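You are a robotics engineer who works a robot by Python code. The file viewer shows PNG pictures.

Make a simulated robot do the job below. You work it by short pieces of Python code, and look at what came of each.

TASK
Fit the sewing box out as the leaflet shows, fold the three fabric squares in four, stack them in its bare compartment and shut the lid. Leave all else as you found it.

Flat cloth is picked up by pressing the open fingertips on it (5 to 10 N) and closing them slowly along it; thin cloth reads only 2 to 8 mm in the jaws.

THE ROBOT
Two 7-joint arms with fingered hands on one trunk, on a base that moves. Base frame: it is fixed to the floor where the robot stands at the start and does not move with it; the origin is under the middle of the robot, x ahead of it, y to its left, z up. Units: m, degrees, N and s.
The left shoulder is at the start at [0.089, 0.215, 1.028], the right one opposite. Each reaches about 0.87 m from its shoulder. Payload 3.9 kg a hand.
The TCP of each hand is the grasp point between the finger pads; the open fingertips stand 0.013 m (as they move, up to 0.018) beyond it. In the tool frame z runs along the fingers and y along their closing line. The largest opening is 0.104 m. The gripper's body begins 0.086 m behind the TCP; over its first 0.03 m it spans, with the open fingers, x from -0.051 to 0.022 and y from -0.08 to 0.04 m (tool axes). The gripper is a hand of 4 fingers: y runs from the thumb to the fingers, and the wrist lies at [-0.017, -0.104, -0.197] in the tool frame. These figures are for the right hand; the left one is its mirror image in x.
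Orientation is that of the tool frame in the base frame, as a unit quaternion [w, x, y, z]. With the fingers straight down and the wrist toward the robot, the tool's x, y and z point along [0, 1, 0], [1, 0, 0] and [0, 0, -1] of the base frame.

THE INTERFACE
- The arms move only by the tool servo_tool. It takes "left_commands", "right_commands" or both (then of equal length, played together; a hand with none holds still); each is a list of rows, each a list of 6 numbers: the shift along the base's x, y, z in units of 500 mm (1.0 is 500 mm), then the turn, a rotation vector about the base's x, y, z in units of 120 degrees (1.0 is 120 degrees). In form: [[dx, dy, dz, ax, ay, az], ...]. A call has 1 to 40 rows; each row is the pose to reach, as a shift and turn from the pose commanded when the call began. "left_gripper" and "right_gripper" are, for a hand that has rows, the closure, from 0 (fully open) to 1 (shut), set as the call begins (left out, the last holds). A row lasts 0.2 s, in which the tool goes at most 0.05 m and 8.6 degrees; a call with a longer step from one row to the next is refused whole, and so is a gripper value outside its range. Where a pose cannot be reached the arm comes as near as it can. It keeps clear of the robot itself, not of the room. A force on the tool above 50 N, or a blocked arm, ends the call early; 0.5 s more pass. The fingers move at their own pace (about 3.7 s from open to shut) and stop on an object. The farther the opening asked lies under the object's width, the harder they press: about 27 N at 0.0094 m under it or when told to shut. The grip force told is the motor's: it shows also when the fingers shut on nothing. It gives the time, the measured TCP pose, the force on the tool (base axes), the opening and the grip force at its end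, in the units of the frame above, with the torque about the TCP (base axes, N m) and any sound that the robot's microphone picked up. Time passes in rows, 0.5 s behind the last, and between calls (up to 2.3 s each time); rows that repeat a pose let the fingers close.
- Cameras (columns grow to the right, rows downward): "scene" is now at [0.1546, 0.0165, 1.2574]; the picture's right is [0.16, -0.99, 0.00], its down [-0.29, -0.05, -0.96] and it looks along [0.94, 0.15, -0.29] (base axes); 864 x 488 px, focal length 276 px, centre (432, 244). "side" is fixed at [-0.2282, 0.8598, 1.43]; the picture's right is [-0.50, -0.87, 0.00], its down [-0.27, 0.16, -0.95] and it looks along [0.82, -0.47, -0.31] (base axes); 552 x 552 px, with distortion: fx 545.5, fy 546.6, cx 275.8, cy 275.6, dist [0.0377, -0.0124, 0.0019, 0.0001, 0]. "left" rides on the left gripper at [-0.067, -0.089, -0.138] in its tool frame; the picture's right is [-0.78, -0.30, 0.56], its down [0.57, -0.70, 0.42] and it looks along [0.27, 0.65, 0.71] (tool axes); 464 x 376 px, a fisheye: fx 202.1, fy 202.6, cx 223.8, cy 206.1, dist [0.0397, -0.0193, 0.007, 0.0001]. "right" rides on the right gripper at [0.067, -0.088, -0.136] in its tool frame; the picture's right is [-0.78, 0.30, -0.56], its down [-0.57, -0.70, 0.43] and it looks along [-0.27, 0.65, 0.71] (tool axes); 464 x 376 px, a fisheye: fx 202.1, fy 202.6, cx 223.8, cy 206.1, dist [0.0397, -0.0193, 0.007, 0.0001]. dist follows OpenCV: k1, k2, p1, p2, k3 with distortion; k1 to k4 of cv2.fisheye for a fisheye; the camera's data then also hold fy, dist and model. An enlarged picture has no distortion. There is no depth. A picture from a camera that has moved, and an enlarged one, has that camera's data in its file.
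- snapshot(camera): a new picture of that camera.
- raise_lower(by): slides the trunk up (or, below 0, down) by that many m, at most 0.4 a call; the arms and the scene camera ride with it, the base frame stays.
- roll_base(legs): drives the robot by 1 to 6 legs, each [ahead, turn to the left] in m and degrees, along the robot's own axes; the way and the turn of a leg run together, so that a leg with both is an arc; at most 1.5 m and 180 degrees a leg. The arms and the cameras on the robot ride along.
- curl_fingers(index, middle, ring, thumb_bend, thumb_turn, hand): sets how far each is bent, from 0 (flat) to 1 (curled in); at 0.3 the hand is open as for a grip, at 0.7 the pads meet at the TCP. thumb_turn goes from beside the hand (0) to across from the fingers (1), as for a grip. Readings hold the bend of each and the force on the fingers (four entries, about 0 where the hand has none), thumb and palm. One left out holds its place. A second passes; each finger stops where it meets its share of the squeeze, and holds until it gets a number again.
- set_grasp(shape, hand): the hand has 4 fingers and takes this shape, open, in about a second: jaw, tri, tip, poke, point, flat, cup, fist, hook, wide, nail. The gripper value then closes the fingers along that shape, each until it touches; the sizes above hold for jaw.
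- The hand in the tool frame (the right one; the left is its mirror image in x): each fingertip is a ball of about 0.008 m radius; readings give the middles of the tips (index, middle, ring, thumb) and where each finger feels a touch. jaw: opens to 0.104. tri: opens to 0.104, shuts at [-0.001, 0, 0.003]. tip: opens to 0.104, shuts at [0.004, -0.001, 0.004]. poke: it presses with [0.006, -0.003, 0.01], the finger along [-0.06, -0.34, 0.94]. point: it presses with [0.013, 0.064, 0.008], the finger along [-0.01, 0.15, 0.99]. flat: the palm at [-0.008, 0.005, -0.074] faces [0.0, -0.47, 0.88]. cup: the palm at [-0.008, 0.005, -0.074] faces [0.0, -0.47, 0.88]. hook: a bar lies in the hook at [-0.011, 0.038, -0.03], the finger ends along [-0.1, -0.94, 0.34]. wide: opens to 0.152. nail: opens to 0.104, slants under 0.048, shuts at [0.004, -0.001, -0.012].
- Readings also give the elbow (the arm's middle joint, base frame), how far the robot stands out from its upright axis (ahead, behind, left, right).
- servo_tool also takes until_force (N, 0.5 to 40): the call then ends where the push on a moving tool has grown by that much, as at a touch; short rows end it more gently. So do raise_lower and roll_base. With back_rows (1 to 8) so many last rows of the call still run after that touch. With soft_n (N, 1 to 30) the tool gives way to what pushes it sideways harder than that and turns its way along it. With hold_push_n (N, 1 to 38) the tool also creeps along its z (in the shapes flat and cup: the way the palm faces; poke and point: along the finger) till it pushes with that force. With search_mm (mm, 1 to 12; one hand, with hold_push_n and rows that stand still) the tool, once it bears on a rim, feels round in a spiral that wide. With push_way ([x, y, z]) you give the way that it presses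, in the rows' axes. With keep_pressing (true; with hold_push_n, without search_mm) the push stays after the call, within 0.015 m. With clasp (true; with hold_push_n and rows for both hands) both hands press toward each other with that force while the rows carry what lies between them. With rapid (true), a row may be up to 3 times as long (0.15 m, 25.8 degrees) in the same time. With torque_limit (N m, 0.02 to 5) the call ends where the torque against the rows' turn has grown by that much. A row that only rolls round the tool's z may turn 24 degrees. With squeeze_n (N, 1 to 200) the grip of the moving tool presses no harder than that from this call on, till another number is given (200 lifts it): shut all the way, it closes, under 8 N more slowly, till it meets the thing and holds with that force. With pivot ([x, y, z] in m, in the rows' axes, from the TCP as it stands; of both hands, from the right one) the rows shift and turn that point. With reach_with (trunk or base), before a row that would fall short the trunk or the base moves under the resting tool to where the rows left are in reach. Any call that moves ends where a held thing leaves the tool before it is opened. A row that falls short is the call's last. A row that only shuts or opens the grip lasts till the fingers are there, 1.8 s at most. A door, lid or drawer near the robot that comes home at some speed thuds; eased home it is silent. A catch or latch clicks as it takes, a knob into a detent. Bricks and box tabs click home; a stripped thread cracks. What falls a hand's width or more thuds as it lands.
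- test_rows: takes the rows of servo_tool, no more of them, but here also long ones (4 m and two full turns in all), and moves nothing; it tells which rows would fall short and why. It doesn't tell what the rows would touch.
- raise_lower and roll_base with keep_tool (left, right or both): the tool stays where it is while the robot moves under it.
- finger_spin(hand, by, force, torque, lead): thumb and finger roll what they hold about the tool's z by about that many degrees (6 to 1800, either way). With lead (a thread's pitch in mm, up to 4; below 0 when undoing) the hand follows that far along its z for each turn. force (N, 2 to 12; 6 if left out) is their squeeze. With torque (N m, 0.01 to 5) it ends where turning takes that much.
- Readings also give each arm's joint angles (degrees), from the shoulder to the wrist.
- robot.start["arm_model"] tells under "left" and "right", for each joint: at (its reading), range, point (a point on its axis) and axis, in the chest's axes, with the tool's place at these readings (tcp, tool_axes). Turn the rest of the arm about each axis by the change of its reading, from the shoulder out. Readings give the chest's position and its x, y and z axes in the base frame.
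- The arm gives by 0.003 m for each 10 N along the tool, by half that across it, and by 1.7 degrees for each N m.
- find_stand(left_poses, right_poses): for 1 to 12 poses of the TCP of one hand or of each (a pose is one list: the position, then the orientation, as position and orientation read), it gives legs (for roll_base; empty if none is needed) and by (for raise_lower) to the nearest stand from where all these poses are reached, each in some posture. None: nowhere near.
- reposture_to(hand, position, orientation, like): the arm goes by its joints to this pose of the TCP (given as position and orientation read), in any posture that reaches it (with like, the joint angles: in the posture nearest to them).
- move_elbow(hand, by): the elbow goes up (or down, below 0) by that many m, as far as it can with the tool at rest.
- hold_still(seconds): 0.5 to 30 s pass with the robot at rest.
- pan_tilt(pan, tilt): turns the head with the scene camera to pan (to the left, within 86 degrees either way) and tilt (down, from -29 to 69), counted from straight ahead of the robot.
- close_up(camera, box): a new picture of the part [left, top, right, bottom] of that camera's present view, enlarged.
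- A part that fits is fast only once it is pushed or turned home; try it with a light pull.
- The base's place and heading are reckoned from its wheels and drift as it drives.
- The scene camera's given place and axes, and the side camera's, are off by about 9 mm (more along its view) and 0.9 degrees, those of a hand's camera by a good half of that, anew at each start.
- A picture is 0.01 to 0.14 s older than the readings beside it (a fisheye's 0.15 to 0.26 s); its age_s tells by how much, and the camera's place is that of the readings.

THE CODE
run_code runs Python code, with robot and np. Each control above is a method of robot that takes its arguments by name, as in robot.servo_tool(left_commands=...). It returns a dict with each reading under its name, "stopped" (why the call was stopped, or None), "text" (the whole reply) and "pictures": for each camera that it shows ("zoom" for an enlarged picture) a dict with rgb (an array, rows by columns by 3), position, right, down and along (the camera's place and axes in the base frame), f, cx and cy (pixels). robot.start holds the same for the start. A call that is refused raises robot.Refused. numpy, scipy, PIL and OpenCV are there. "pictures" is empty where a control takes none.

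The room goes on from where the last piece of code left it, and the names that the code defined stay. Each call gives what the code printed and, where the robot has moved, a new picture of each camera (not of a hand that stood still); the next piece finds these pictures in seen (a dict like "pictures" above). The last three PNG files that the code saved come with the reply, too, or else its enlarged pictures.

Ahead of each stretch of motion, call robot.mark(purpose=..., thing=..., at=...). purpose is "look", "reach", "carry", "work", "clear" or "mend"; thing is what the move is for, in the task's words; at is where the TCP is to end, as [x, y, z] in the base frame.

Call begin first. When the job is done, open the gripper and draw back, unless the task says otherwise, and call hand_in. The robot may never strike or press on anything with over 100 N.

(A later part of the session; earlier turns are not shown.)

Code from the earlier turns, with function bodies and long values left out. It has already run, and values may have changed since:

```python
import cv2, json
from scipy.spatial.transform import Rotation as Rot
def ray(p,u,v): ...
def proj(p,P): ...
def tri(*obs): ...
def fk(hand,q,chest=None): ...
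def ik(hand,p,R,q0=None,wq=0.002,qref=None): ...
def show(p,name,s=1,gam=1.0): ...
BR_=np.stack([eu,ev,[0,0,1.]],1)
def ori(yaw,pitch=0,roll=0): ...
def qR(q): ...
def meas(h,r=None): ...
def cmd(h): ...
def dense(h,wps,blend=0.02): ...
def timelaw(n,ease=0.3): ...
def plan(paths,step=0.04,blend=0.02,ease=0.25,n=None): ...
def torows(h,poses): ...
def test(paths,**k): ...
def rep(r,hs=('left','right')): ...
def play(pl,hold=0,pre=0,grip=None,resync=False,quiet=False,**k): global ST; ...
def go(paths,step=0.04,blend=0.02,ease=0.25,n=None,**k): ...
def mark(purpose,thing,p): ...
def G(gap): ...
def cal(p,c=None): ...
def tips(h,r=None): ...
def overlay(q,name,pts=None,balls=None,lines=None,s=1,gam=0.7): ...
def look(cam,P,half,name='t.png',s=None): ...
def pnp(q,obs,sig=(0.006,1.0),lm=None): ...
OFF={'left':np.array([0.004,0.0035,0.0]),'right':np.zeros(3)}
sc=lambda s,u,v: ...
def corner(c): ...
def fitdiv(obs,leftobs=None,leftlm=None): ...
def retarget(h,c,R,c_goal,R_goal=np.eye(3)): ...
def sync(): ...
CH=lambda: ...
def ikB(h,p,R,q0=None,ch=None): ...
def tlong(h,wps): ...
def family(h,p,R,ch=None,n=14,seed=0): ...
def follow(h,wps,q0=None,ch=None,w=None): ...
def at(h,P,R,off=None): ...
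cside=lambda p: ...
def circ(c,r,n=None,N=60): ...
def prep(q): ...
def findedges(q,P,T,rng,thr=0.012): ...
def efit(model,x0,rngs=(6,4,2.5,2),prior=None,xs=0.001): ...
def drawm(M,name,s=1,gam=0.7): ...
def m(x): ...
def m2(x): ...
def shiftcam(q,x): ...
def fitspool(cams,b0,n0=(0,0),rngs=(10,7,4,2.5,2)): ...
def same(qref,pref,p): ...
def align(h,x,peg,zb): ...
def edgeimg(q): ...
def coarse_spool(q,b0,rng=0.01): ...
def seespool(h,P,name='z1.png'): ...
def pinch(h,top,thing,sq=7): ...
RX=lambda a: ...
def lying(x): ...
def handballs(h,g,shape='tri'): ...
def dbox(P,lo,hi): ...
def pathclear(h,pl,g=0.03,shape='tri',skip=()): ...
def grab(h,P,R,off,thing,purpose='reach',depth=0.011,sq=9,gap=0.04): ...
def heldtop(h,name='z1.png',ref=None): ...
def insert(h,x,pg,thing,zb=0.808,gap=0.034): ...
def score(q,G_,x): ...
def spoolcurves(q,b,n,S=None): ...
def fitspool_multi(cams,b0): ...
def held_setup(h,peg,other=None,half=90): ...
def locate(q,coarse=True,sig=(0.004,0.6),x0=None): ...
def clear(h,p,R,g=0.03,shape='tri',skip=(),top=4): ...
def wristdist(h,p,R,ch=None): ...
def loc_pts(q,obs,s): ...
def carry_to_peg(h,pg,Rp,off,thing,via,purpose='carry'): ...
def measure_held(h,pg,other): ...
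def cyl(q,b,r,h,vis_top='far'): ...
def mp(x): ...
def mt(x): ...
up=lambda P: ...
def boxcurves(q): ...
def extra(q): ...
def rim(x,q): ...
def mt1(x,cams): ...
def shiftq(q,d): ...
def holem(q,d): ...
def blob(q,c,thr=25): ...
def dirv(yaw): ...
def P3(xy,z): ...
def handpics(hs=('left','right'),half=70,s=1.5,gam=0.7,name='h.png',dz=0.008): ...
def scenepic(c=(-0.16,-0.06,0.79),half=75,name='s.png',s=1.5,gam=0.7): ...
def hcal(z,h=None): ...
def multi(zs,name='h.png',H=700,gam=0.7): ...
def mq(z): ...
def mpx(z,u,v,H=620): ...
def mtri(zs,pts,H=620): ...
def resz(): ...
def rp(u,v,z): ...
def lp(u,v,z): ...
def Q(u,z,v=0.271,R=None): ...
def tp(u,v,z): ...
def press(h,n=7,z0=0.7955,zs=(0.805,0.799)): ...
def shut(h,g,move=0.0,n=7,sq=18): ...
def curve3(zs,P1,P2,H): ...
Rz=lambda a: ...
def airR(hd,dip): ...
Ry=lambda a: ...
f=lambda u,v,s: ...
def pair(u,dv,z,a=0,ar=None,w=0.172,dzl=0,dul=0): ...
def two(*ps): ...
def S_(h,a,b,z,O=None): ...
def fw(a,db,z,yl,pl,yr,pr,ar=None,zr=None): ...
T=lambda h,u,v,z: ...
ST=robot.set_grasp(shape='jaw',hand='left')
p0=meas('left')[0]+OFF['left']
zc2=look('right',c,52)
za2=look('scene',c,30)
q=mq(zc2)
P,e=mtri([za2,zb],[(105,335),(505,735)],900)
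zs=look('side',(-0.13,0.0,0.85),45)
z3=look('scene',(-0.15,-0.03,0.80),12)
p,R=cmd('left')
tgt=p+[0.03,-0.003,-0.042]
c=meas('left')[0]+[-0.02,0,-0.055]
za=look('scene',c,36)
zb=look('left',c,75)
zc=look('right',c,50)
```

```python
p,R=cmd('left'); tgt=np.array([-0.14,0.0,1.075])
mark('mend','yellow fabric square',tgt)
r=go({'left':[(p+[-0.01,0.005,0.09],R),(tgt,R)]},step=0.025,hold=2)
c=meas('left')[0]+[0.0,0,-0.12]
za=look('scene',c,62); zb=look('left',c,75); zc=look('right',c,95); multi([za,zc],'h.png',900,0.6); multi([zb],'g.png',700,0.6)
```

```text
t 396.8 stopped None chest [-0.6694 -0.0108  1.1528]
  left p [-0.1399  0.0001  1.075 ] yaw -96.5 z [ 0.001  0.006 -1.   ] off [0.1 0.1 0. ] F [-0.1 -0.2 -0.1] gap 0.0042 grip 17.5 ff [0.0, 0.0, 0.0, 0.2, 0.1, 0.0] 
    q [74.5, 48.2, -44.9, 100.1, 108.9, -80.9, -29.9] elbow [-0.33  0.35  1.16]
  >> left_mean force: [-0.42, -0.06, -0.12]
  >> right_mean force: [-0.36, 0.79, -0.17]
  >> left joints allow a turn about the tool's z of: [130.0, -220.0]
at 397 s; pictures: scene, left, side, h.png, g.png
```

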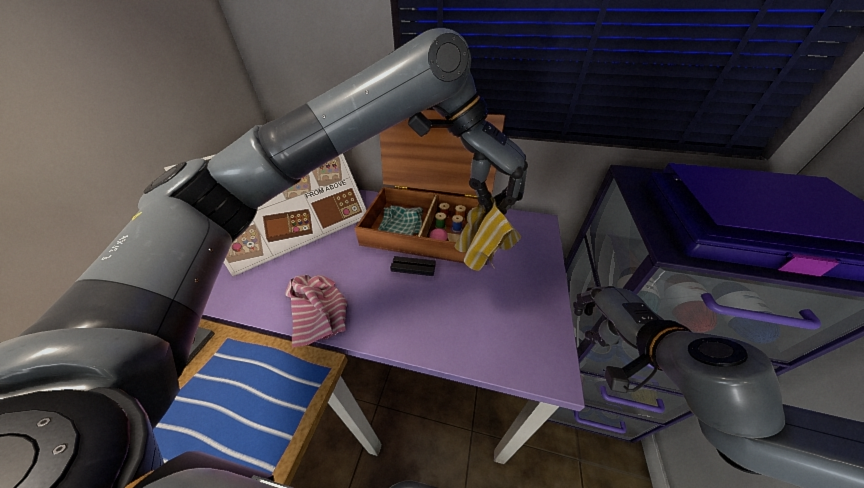

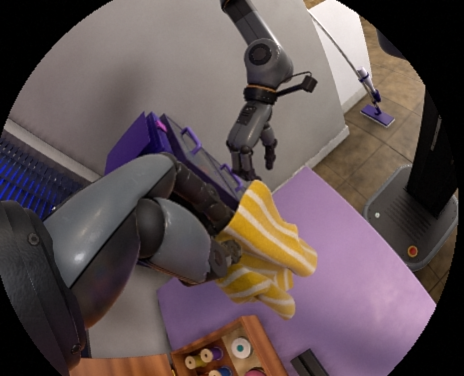

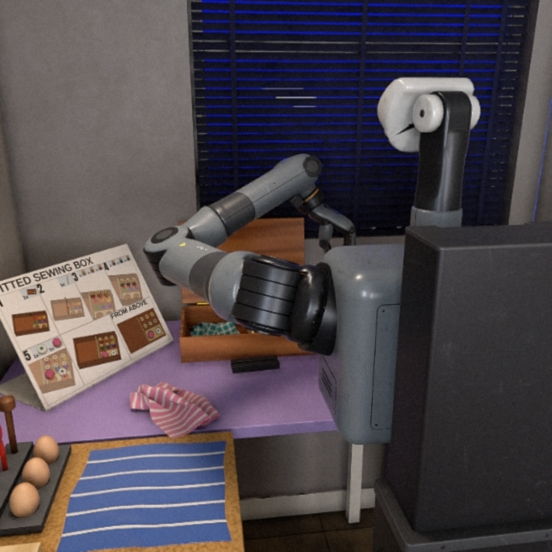

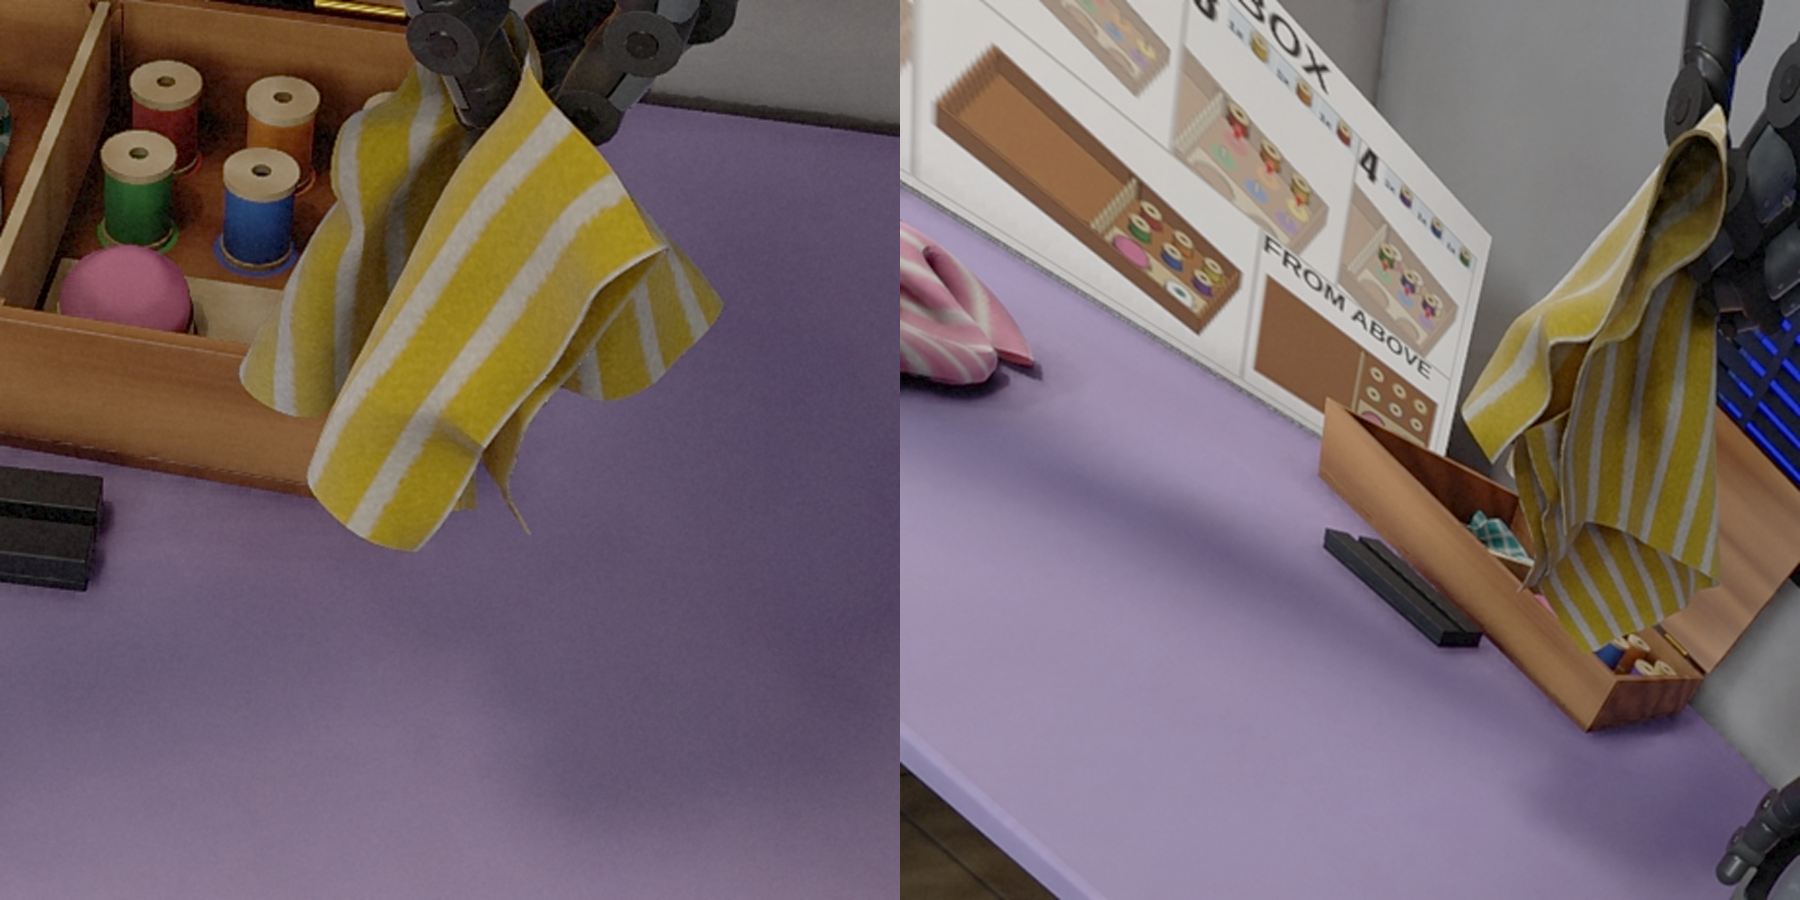

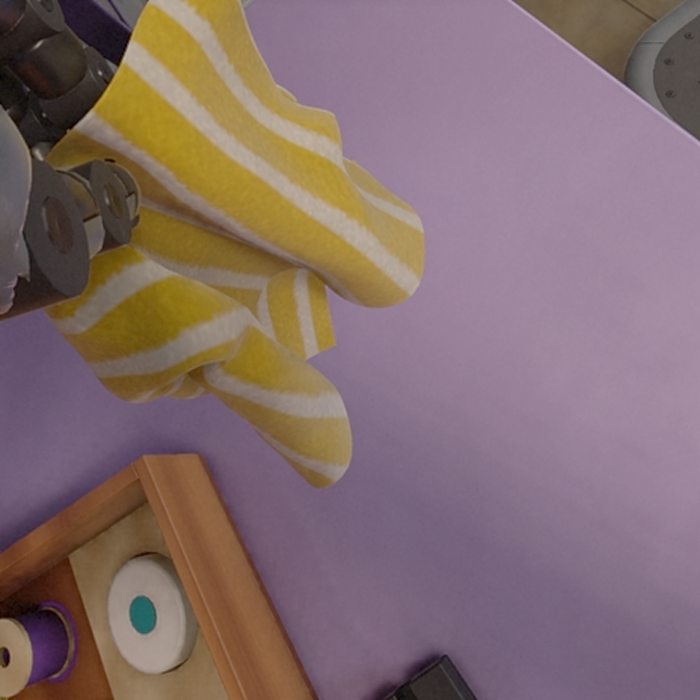

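```python
p0=meas('left')[0]+OFF['left']; print('TCP',p0)
for n,a,b in [('A',(415,550),(1493,463)),('D',(529,533),(1520,592)),('crest',(668,248),(1722,150)),('foldR',(722,305),(1718,582)),('BR',(476,508),(1590,652))]:
    P,e=mtri([za,zc],[a,b],900); print(n,P,(P-p0).round(3),np.linalg.norm(P-p0).round(3),e)
c=p0+[-0.02,-0.01,-0.10]
za2=look('scene',c,30); zc2=look('right',c,45); zb2=look('left',p0+[0,0.02,-0.12],35); multi([za2,zc2],'h.png',900,0.5); multi([zb2],'g.png',700,0.6)
zc3=look('right',p0+[-0.03,-0.02,-0.02],30); multi([zc3],'a.png',800,0.45)
```

```text
TCP [-0.1369  0.0041  1.0725]
A [-0.1891  0.0056  0.9664] [-0.052  0.001 -0.106] 0.118 [0. 0.]
D [-0.1638 -0.0184  0.9338] [-0.027 -0.023 -0.139] 0.143 [14.2 14.2]
crest [-0.191  -0.0367  1.0773] [-0.054 -0.041  0.005] 0.068 [0.7 0.7]
foldR [-0.1005 -0.0658  0.9877] [ 0.036 -0.07  -0.085] 0.116 [0.8 0.8]
BR [-0.099  -0.0126  0.8932] [ 0.038 -0.017 -0.179] 0.184 [2.3 2.3]
at 397 s; pictures: h.png, g.png, a.png
```

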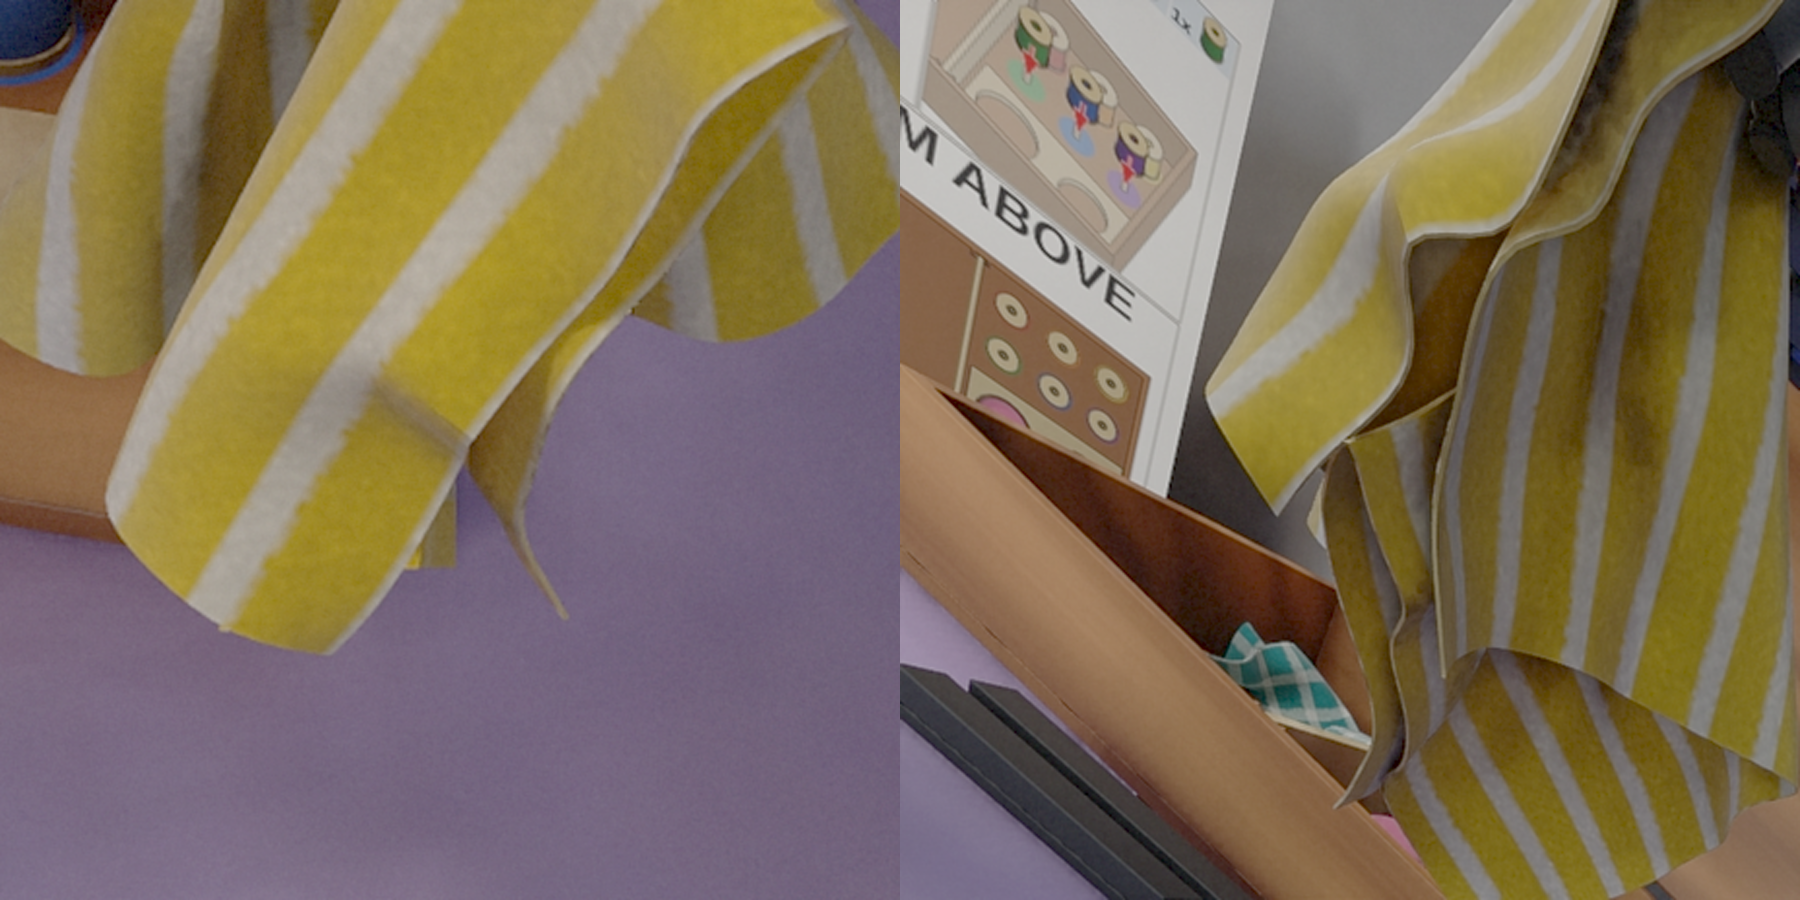

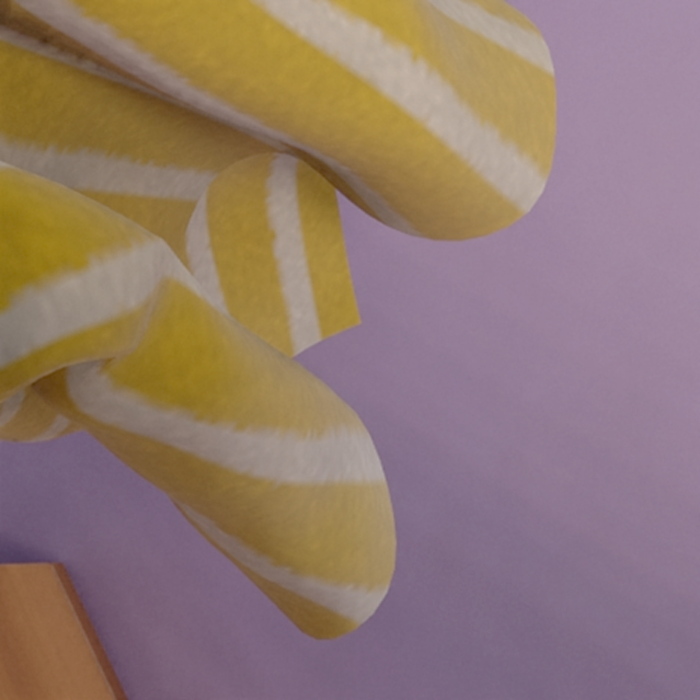

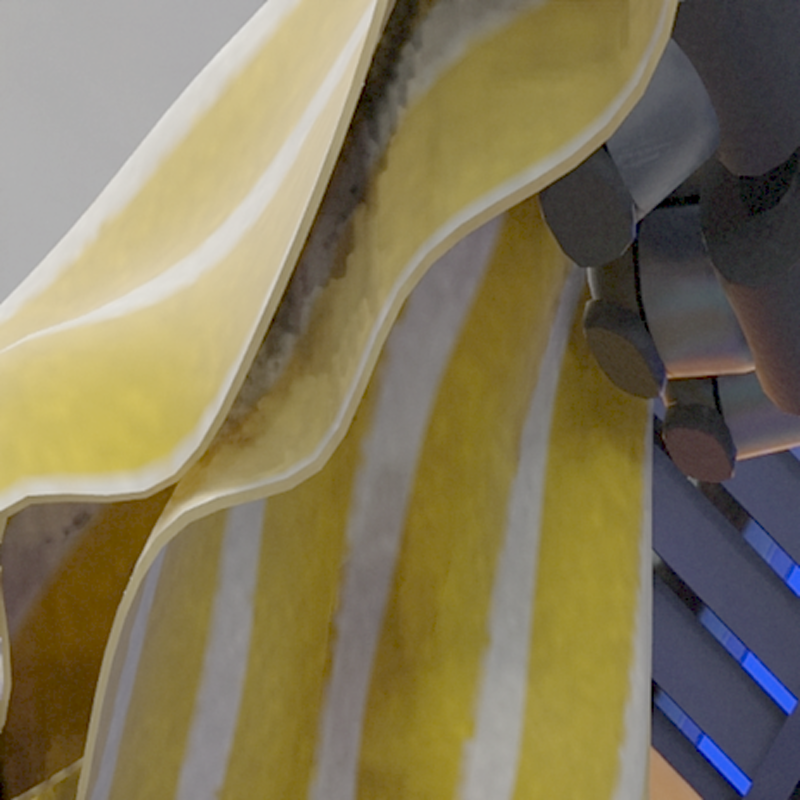

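```python
zs_=[za2,zc2]
print('D',mtri(zs_,[(567,618),(1445,678)],900))
print('BL?',mtri([za2,zc2],[(222,630),(1337,805)],900), tri((mq(zb2),*mpx(zb2,358,322,700)),(mq(zc2),*mpx(zc2,1337,805,900))), tri((mq(zb2),*mpx(zb2,358,322,700)),(mq(za2),*mpx(za2,222,630,900))))
print('Aside',mtri(zs_,[(108,505),(1207,395)],900),'Akink',mtri(zs_,[(470,440),(1408,245)],900))
zc4=look('right',(-0.11,-0.01,0.91),35); za4=look('scene',(-0.12,-0.005,0.91),14); multi([za4,zc4],'h.png',800,0.5)
print(ST['right_joint angles']); print(robot.start['arm_model']['right'] if 0 else [j['range'] for j in robot.start['arm_model']['right']['joints']] if 'joints' in robot.start['arm_model']['right'] else robot.start['arm_model']['right'].keys())
```

```text
D (array([-0.1729, -0.0234,  0.9621]), array([0., 0.]))
BL? (array([-0.1354,  0.0205,  0.9076]), array([0.3, 0.3])) (array([-0.1354,  0.0206,  0.9077]), array([0.0003, 0.0003])) (array([-0.1355,  0.0206,  0.9073]), array([0., 0.]))
Aside (array([-0.1774,  0.0364,  0.9713]), array([1.8, 1.8])) Akink (array([-0.1934, -0.0067,  1.0115]), array([0.1, 0.1]))
[87.5, 101.9, -130.8, 143.8, -19.2, -38.6, 110.8]
dict_keys(['at', 'range', 'point', 'axis', 'slides', 'tcp', 'tool_axes'])
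at 397 s; pictures: h.png
```

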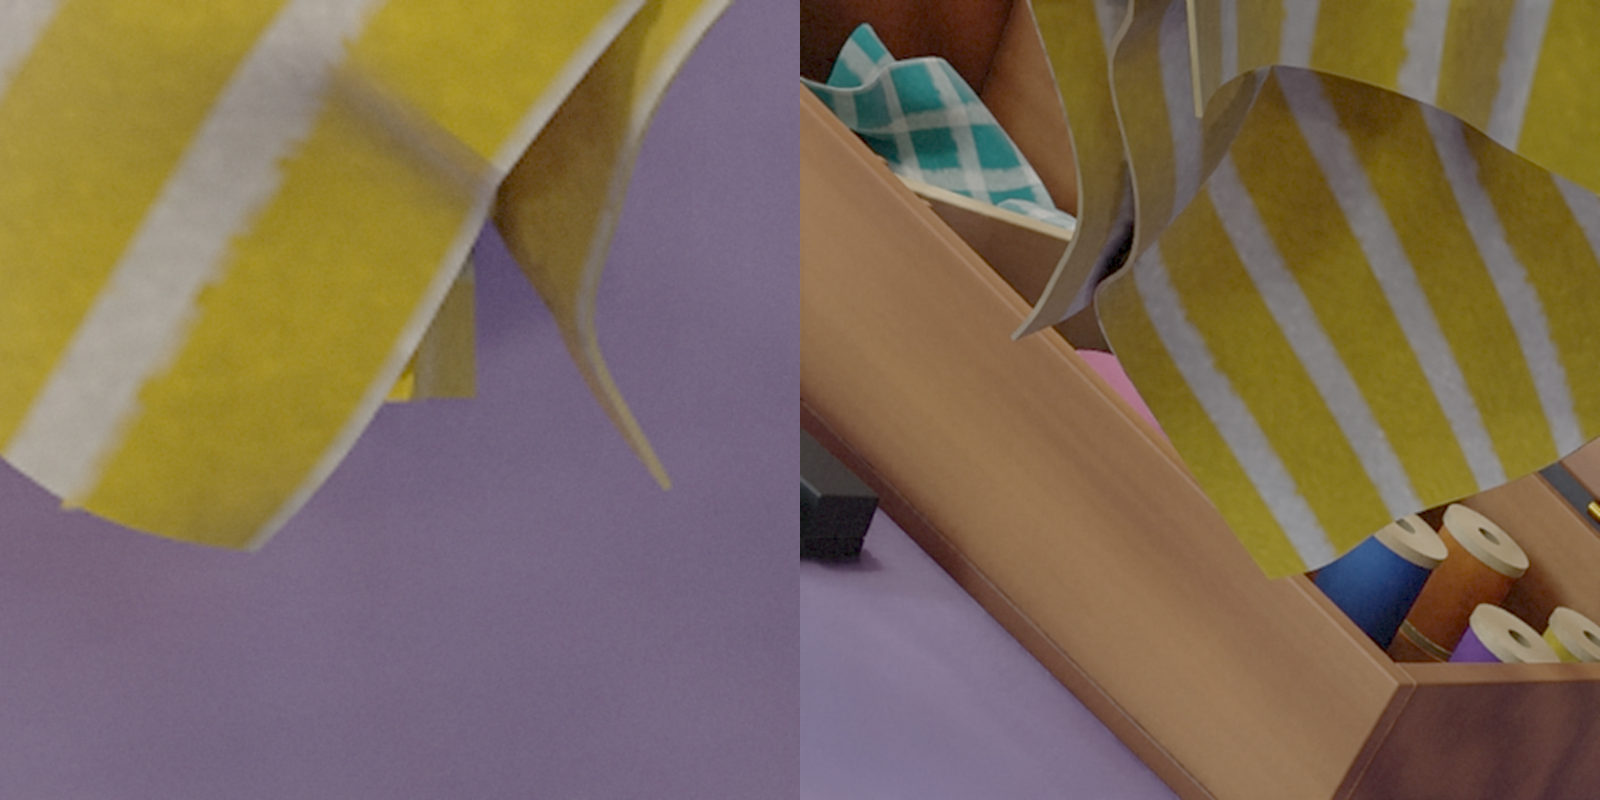

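```python
print(robot.start['arm_model']['right']['range'])
sh=np.array([0.055,-0.03,-0.01])
Ra=airR(62,12); pA=np.array([-0.185,0.015,0.985])+sh-OFF['right']; pre=pA-0.055*Ra[:,2]
print(wristdist('right',pA,Ra),wristdist('right',pre,Ra))
family('right',pA,Ra); print(); family('right',pre,Ra)
pa={'right':[(np.array([-0.175,-0.15,0.955]),Rot.from_matrix([cmd('right')[1],Ra]).mean().as_matrix()),(pre,Ra)]}
follow('right',pa['right']); _=test(pa)
```

```text
[[-66.0, 170.0], [-23.0, 147.0], [-147.0, 147.0], [2.0, 144.0], [-164.0, 164.0], [-115.0, 115.0], [-172.0, 172.0]]
0.3172524903426808 0.28221615129314226
     [ -8.   6. -32. 126. -11. -37.  93.] elbow [-0.61 -0.25  0.86]
     [-13.  -7. -29. 128.  -3. -39.  73.] elbow [-0.63 -0.18  0.87]
     [-18. -21. -27. 128.   3. -43.  55.] elbow [-0.65 -0.12  0.89]
     [  57.   66.  -93.  125.  -38.  -54. -161.] elbow [-0.4  -0.45  1.11]
     [ 100.   57. -136.  124.  -33.  -67. -132.] elbow [-0.34 -0.38  1.24]
     [ 109.   50. -145.  125.  -30.  -70. -124.] elbow [-0.33 -0.34  1.28]

     [-17.   0. -26. 137.   4. -42.  74.] elbow [-0.66 -0.22  0.87]
     [-22. -21. -23. 138.  11. -50.  48.] elbow [-0.66 -0.12  0.89]
     [  45.   78.  -83.  132.  -43.  -48. -161.] elbow [-0.45 -0.49  1.12]
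     [  97.   71. -137.  131.  -43.  -62. -135.] elbow [-0.38 -0.43  1.24]
     [  98.   73. -116.  142.  161.   63.   25.] elbow [-0.39 -0.43  1.25]
     [  98.   72. -116.  142.  161.   63.   25.] elbow [-0.39 -0.43  1.25]
     [  98.   72. -117.  142.  161.   63.   25.] elbow [-0.39 -0.43  1.25]
     [  98.   72. -117.  142.  161.   63.   25.] elbow [-0.39 -0.43  1.25]
    [-0.21 -0.2   0.9 ] [ 101.  100. -145.  142.  -23.  -37.  118.] 0.001 elbow [-0.52 -0.5   1.25]
    [-0.2  -0.18  0.92] [ 100.  101. -141.  140.  -27.  -32.  135.] 0.0 elbow [-0.52 -0.5   1.25]
    [-0.18 -0.16  0.95] [  95.  100. -133.  136.  -39.  -29.  165.] 0.0 elbow [-0.51 -0.5   1.24]
    [-0.17 -0.12  0.97] [ 33.  93. -68. 136. -34. -32. 170.] 0.0 elbow [-0.52 -0.51  1.16]
    [-0.16 -0.08  0.98] [ 15.  73. -52. 133. -34. -37. 170.] 0.0 elbow [-0.52 -0.5   1.06]
    [-0.16 -0.06  0.99] [ 11.  62. -49. 131. -36. -38. 170.] 0.0 elbow [-0.52 -0.47  1.01]
16 rows: every row is in reach
right fingertips at the last pose, as now bent (base frame): [[0.717, 0.089, 0.995], [0.713, 0.086, 0.976], [0.649, 0.069, 0.969], [0.687, 0.12, 0.986]]
at 397 s; pictures: scene, side
```

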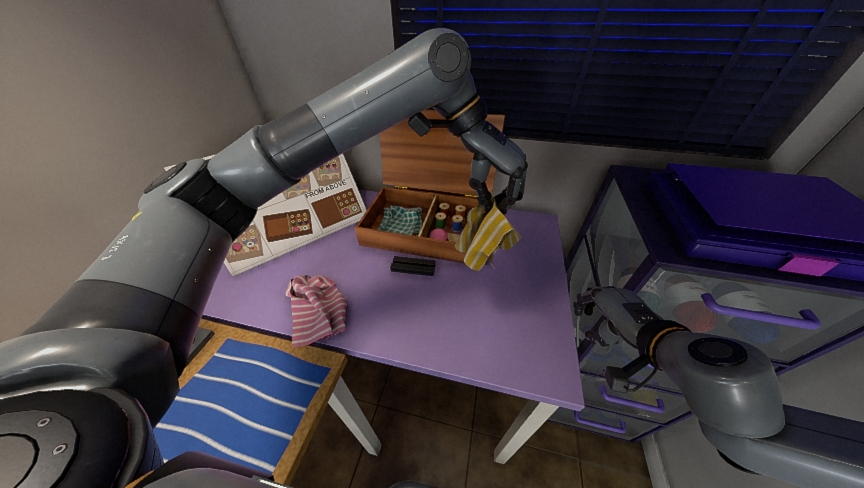

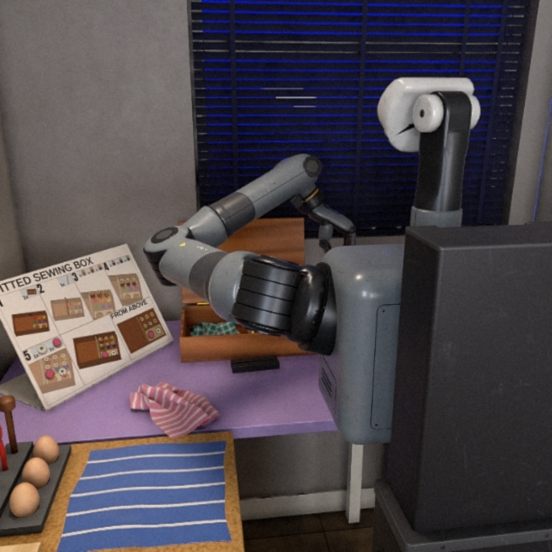

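```python
def jpath(h,q1,n=8):
    ch=CH(); Rc=BR_.T@np.array(ST['chest axes']).T; q0=np.array(ST[h+'_joint angles'])
    for a in np.linspace(0,1,n+1):
        F=fk(h,q0+a*(np.array(q1)-q0)); p=Rc@F[0]+ch; R=Rc@F[1]
        print(p.round(3),'z',R[:,2].round(2),'elbow',(F[2][3]@Rc.T+ch).round(2),clear(h,p,R,0.03,top=2))
def solve(h,p,R,q0):
    ch=CH(); Rc=BR_.T@np.array(ST['chest axes']).T; return ik(h,Rc.T@(np.array(p)-ch),Rc.T@R,np.array(q0,float),wq=0.0005)
sh=np.array([0.065,-0.02,-0.01]); pA=np.array([-0.185,0.015,0.985])+sh-OFF['right']; pre=pA-0.07*Ra[:,2]
q1,e,ea=solve('right',pre,Ra,[-8,25,-35,135,-10,-42,110]); print(q1.round(0),e,ea,wristdist('right',pre,Ra)); jpath('right',q1)
```

```text
[ -9.  26. -30. 134. -10. -35. 110.] 1.4023110515227785e-07 8.214321515713171e-05 0.28281835292186863
[-0.211 -0.201  0.9  ] z [ 0.3   0.08 -0.95] elbow [-0.52 -0.51  1.24] {'table': (103, 0), 'drawers': (105, 19)}
[-0.226 -0.139  0.88 ] z [ 0.23  0.16 -0.96] elbow [-0.48 -0.5   1.21] {'table': (83, 0), 'drawers': (159, 6)}
[-0.249 -0.07   0.871] z [ 0.15  0.3  -0.94] elbow [-0.45 -0.49  1.17] {'table': (74, 0), 'front': (214, 18)}
[-0.272 -0.002  0.881] z [ 0.08  0.46 -0.89] elbow [-0.43 -0.48  1.11] {'table': (84, 0), 'holder': (221, 17)}
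[-0.283  0.051  0.91 ] z [ 0.03  0.63 -0.78] elbow [-0.44 -0.46  1.05] {'table': (113, 0), 'holder': (219, 17)}
[-0.274  0.079  0.951] z [ 0.03  0.78 -0.63] elbow [-0.46 -0.44  0.99] {'table': (154, 0), 'wood': (223, 0)}
[-0.241  0.072  0.988] z [ 0.11  0.88 -0.46] elbow [-0.5  -0.41  0.94] {'table': (185, 20), 'front': (232, 19)}
[-0.195  0.025  1.006] z [ 0.26  0.92 -0.3 ] elbow [-0.56 -0.38  0.91] {'table': (195, 20), 'front': (206, 19)}
[-0.154 -0.062  0.99 ] z [ 0.46  0.86 -0.21] elbow [-0.62 -0.34  0.89] {'drawers': (172, 8), 'table': (172, 19)}
at 397 s; pictures: none, as the robot has not moved
```

```python
p,R=cmd('left')
Rm=Rot.from_matrix([cmd('right')[1],Ra]).mean().as_matrix()
pre=pA-0.062*Ra[:,2]
pa={'left':[(p+sh*0.8,R),(p+sh,R)],'right':[(np.array([-0.165,-0.15,0.945]),Rm),(pre,Ra)]}
mark('mend','yellow fabric square',pre)
r=go(pa,step=0.03,hold=1,grip={'right':G(0.022)})
c=meas('left')[0]+OFF['left']+[-0.05,-0.01,-0.09]
za=look('scene',c,30); zb=look('left',c,40); zc=look('right',c,70); multi([za,zb,zc],'h.png',620,0.55)
```

```text
t 401.7 stopped None chest [-0.6695 -0.0109  1.1537]
  left p [-0.0755 -0.0201  1.0651] yaw -96.5 z [-0.001  0.004 -1.   ] off [-0.5 -0.1  0.1] F [-0.3 -0.2 -0.2] gap 0.0042 grip 18.5 ff [0.0, 0.1, 0.1, 0.0, 0.1, 0.0] 
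    q [79.7, 37.6, -47.9, 80.2, 106.3, -82.9, -38.8] elbow [-0.31  0.3   1.16]
  right p [-0.1504 -0.055   0.9888] yaw -27.9 z [ 0.457  0.864 -0.211] off [ 0.1 -0.2  0.4] F [-1.4  2.2  1.1] gap 0.0207 grip 0.0 ff [0.0, 0.0, 0.0, 0.0, 0.1, 0.0] 
    q [13.9, 61.9, -50.4, 130.4, -35.0, -38.7, 170.0] elbow [-0.52 -0.47  1.01]
  >> left joints allow a turn about the tool's z of: [50.0, -200.0]
  >> right joints allow a turn about the tool's z of: [100.0, -20.0]
at 402 s; pictures: scene, right, left, side, h.png
```

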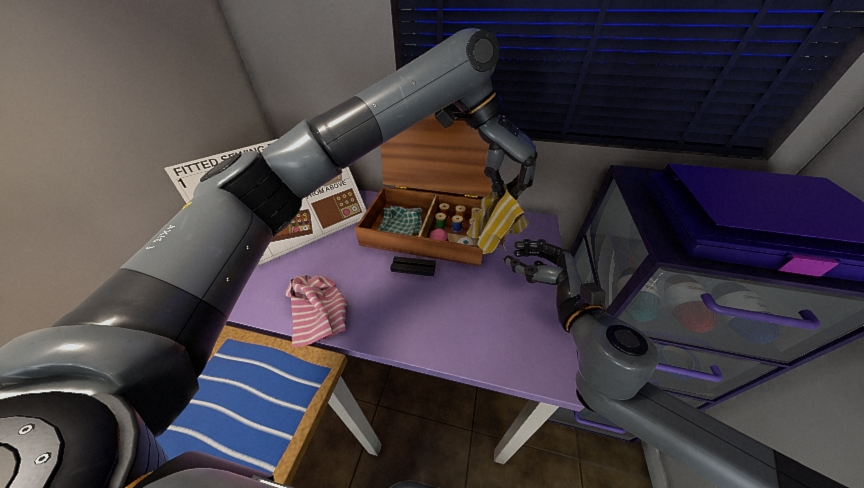

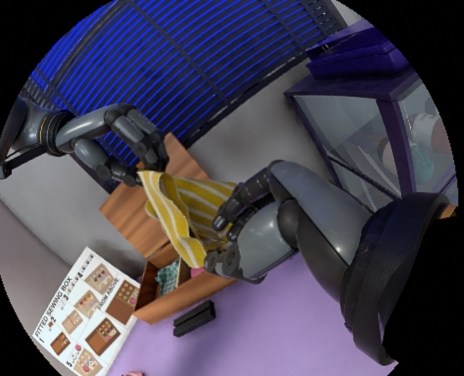

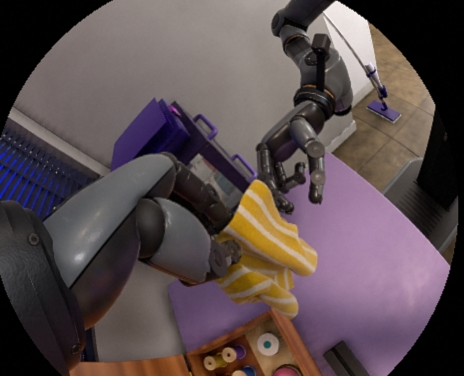

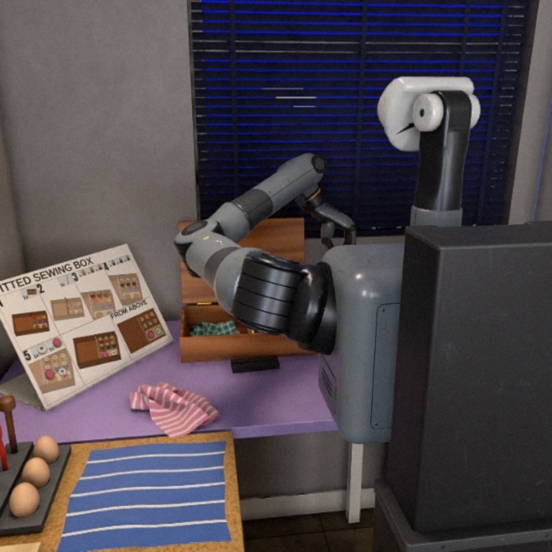

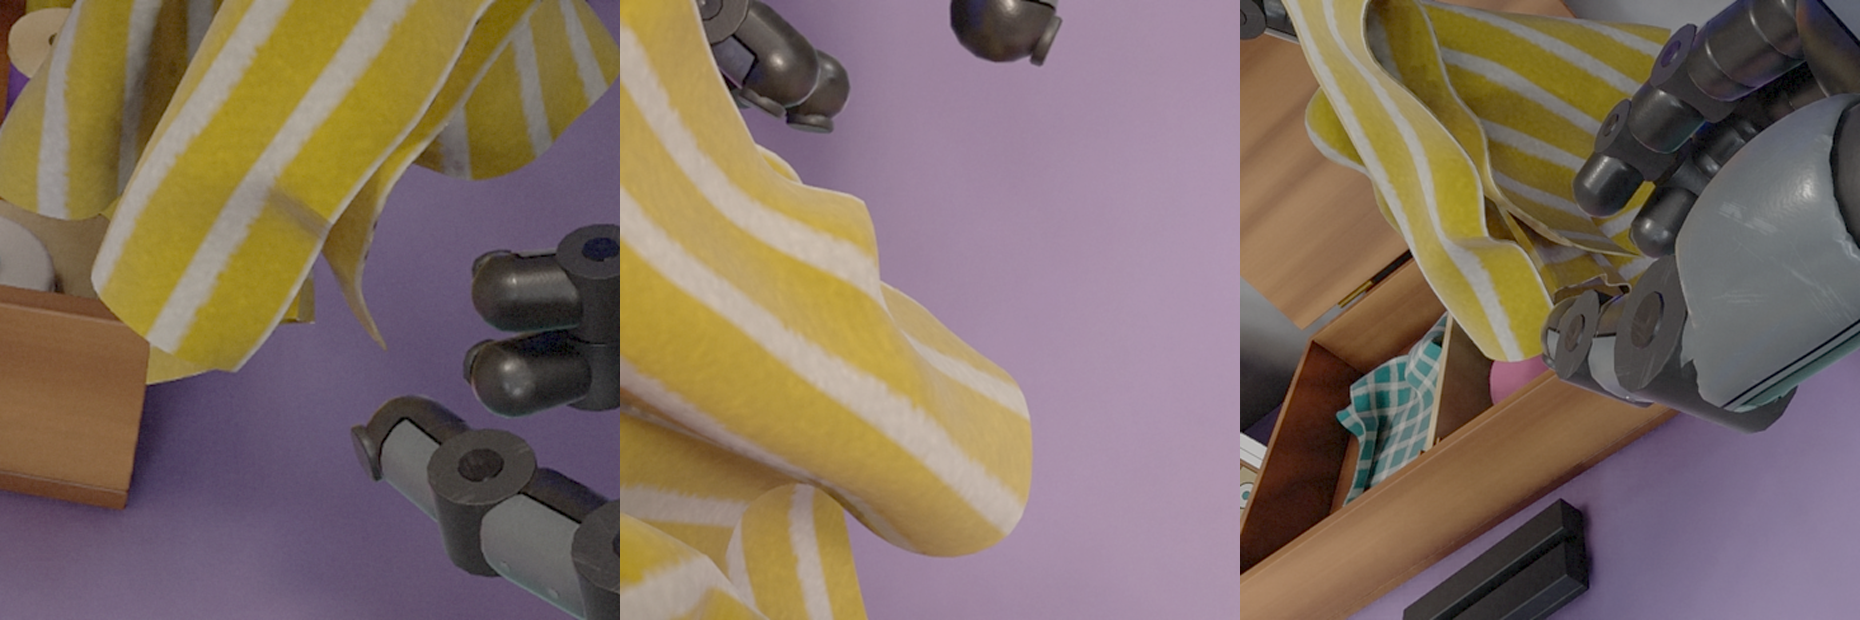

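```python
pr,Rr=meas('right'); pr=pr+OFF['right']
def tl(P): return (Rr.T@(P-pr)).round(4)
for n,pts in dict(Akink=[(330,228),(882,283),(1485,238)],stripeEnd=[(160,345),(1012,525),(1515,358)],D=[(385,348),None,(1640,255)],A=[(236,372),(1030,400),None]).items():
    P,e=mtri([za,zb,zc],pts); print(n,P,e,'tool',tl(P))
P,e=mtri([za,zb,zc],[(95,280),(950,555),(1460,325)]); print('side',P,e,tl(P))
print('A from before',tl(np.array([-0.1891,0.0056,0.9664])+sh))
print(np.array(ST['right_fingertips']))
```

```text
Akink [-0.1237 -0.0208  0.9982] [6.  5.  3.6] tool [0.0192 0.004  0.0419]
stripeEnd [-0.1149  0.0085  0.9542] [8.2 5.1 4.4] tool [-0.0175 -0.0018  0.0805]
D [-0.1146 -0.0429  0.9601] [1.3 1.3] tool [-0.0212  0.0225  0.035 ]
A [-0.1271 -0.0082  0.9543] [6.7 6.7] tool [-0.0217 -0.0048  0.0605]
side [-0.1077  0.017   0.9693] [8.2 5.1 5.9] [-0.0004  0.0006  0.088 ]
A from before [-0.0205  0.0008  0.0561]
[[ 0.0073  0.0195  0.0036]
 [-0.0102  0.0196  0.0039]
 [-0.0303 -0.0072 -0.0547]
 [ 0.     -0.019   0.0027]]
at 402 s; pictures: none, as the robot has not moved
```

```python
c=pr+Rr@np.array([0,0.005,0.05])
za=look('scene',c,22); zb=look('left',c,32); zc=look('right',c,40); multi([za,zb,zc],'h.png',620,0.55)
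```

```text
at 402 s; pictures: h.png
```

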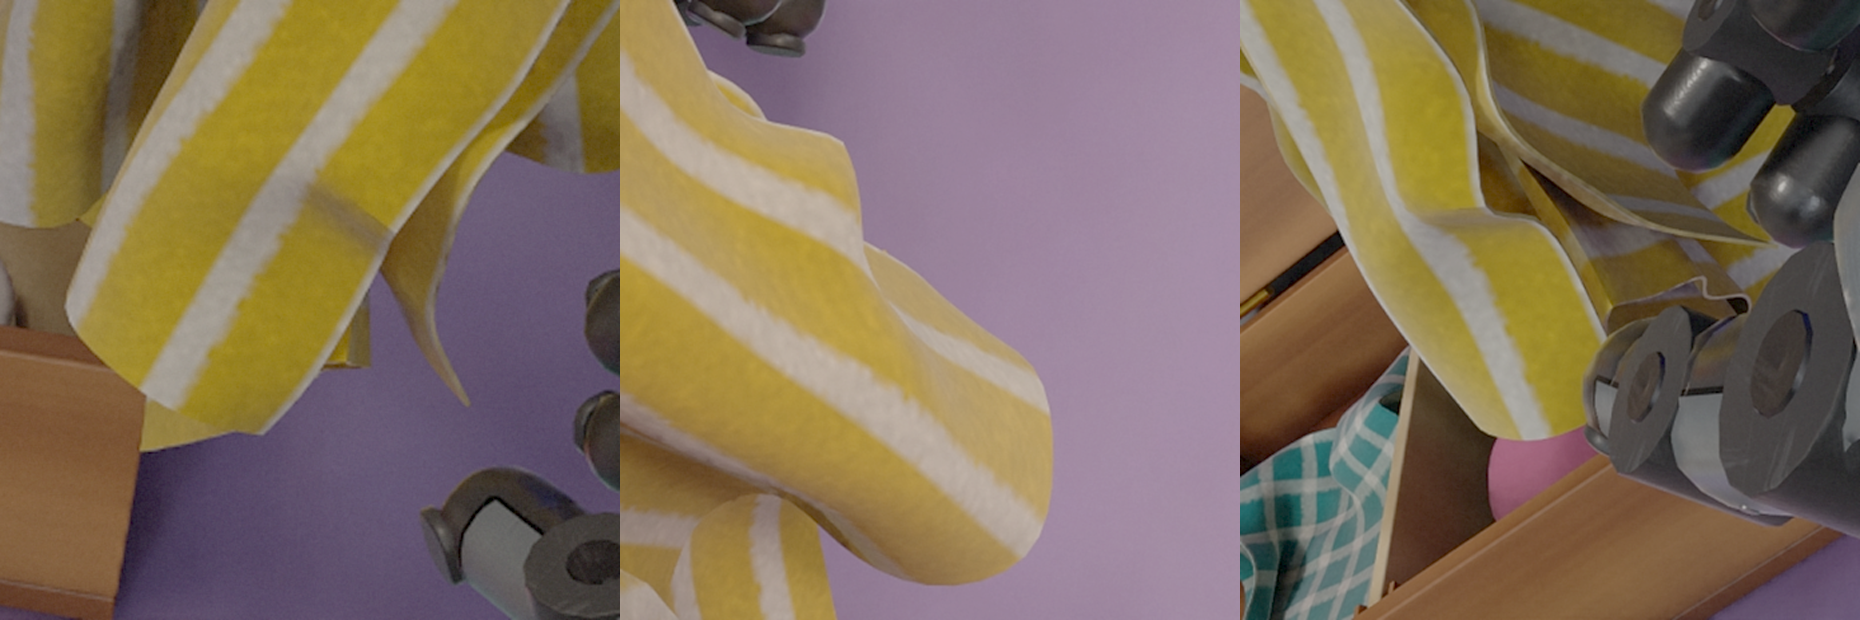

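```python
for n,pts in dict(Akink=[(390,235),(862,240),(1483,207)],stripeEnd=[(160,398),(1030,540),(1530,438)],D=[(468,405),None,(1778,243)],A=[(263,434),(1045,385),None]).items():
    P,e=mtri([za,zb,zc],pts); print(n,P,e,'tool',tl(P))
def edge3(z1_,pts1,z2_,pts2,H=620):
    Q2=np.array(pts2,float); t=np.linspace(0,len(Q2)-1,120); Q2=np.stack([np.interp(t,np.arange(len(Q2)),Q2[:,k]) for k in (0,1)],1); q1,q2=mq(z1_),mq(z2_); out=[]
    for a in pts1:
        c=[tri((q1,*mpx(z1_,*a,H)),(q2,*mpx(z2_,*b,H))) for b in Q2]; P,e=min(c,key=lambda x:x[1][0]); out.append((P,e[0]))
    return out
for P,e in edge3(za,[(500,140),(462,200),(440,270),(435,320),(450,365)],zc,[(1478,60),(1485,100),(1520,150),(1580,195),(1640,222),(1700,237),(1778,243)]): print('Dedge',tl(P),round(e,4))
for P,e in edge3(za,[(480,110),(430,180),(370,280),(330,345),(300,390)],zc,[(1440,40),(1468,90),(1483,207),(1535,222),(1570,270),(1605,340)]): print('Aedge',tl(P),round(e,4))
```

```text
Akink [-0.1234 -0.0211  0.9983] [5.4 4.8 3.3] tool [0.0193 0.0045 0.0418]
stripeEnd [-0.1158  0.0085  0.9551] [8.3 5.1 4.5] tool [-0.0167 -0.0026  0.0799]
D [-0.1129 -0.0434  0.9579] [1.1 1.1] tool [-0.0234  0.0242  0.0358]
A [-0.1271 -0.0085  0.9547] [6.4 6.4] tool [-0.0214 -0.0046  0.0602]
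Dedge [0.0352 0.0093 0.0221] 0.0001
Dedge [0.0252 0.0072 0.0268] 0.0001
Dedge [0.0099 0.0102 0.0321] 0.0
Dedge [-0.0044  0.0164  0.0368] 0.0
Dedge [-0.0189  0.0246  0.0395] 0.0
Aedge [0.0377 0.0112 0.0261] 0.0
Aedge [0.0296 0.0038 0.0296] 0.0001
Aedge [0.0098 0.0037 0.0392] 0.0
Aedge [-0.0011  0.0006  0.0441] 0.0001
Aedge [-0.0067 -0.0015  0.0469] 0.0019
at 402 s; pictures: none, as the robot has not moved
```

```python
c=pr+Rr@np.array([0,0,0.02])
zs_=[look('scene',c,30),look('left',c,40),look('right',c,60)]
ims=[]
for z in zs_:
    q=mq(z); im=(255*(z['rgb']/255.)**0.55).astype(np.uint8).copy()
    for h in('left','right'):
        for t_ in tips(h)+OFF[h]:
            uv=proj(q,t_); rad=0.008*q['f']/((t_-q['position'])@q['along']); cv2.circle(im,tuple(int(round(a)) for a in uv),int(rad),(0,255,0),1)
    for P,col in [(np.array([-0.1891,0.0056,0.9664])+sh,(255,0,0)),(np.array([-0.1934,-0.0067,1.0115])+sh,(255,0,255)),(np.array([-0.1729,-0.0234,0.9621])+sh,(0,255,255))]:
        cv2.circle(im,tuple(int(round(a)) for a in proj(q,P)),3,col,-1)
    ims.append(dict(rgb=im))
multi(ims,'h.png',620,1.0)
```

```text
at 402 s; pictures: h.png
```

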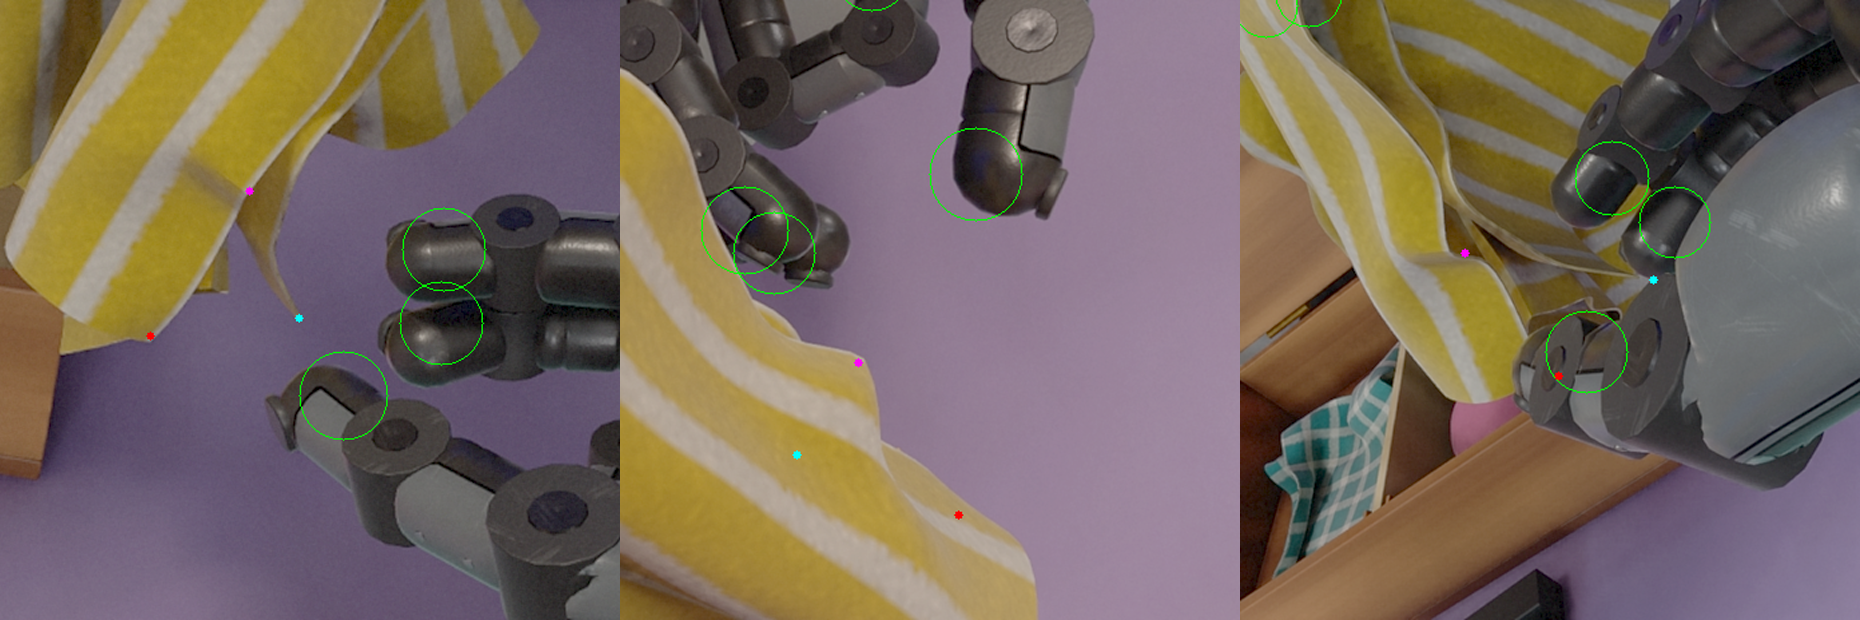

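```python
p,R=cmd('right')
w1=p+R@np.array([-0.009,-0.009,0.018]); w2=p+R@np.array([-0.009,-0.009,0.042]); w3=p+R@np.array([-0.008,-0.005,0.060])
mark('mend','yellow fabric square',w3)
r=go({'right':[(w1,R),(w2,R),(w3,R)]},step=0.012,blend=0.006,hold=1)
c=meas('right')[0]+OFF['right']
za=look('scene',c,25); zb=look('left',c,36); zc=look('right',c,60); multi([za,zb,zc],'h.png',620,0.55)
```

```text
t 403.9 stopped None chest [-0.6695 -0.0109  1.1535]
  right p [-0.1282 -0.0019  0.9686] yaw -27.9 z [ 0.458  0.864 -0.209] off [-0.1  0.3  0.5] F [-1.   2.2  1. ] gap 0.0207 grip 0.0 ff [0.0, 0.0, 0.1, 0.0, 0.0, 0.0] 
    q [13.2, 42.0, -49.7, 121.7, -33.1, -39.4, 153.9] elbow [-0.51 -0.4   0.94]
  >> right joints allow a turn about the tool's z of: [110.0, -20.0]
at 404 s; pictures: scene, right, side, h.png
```

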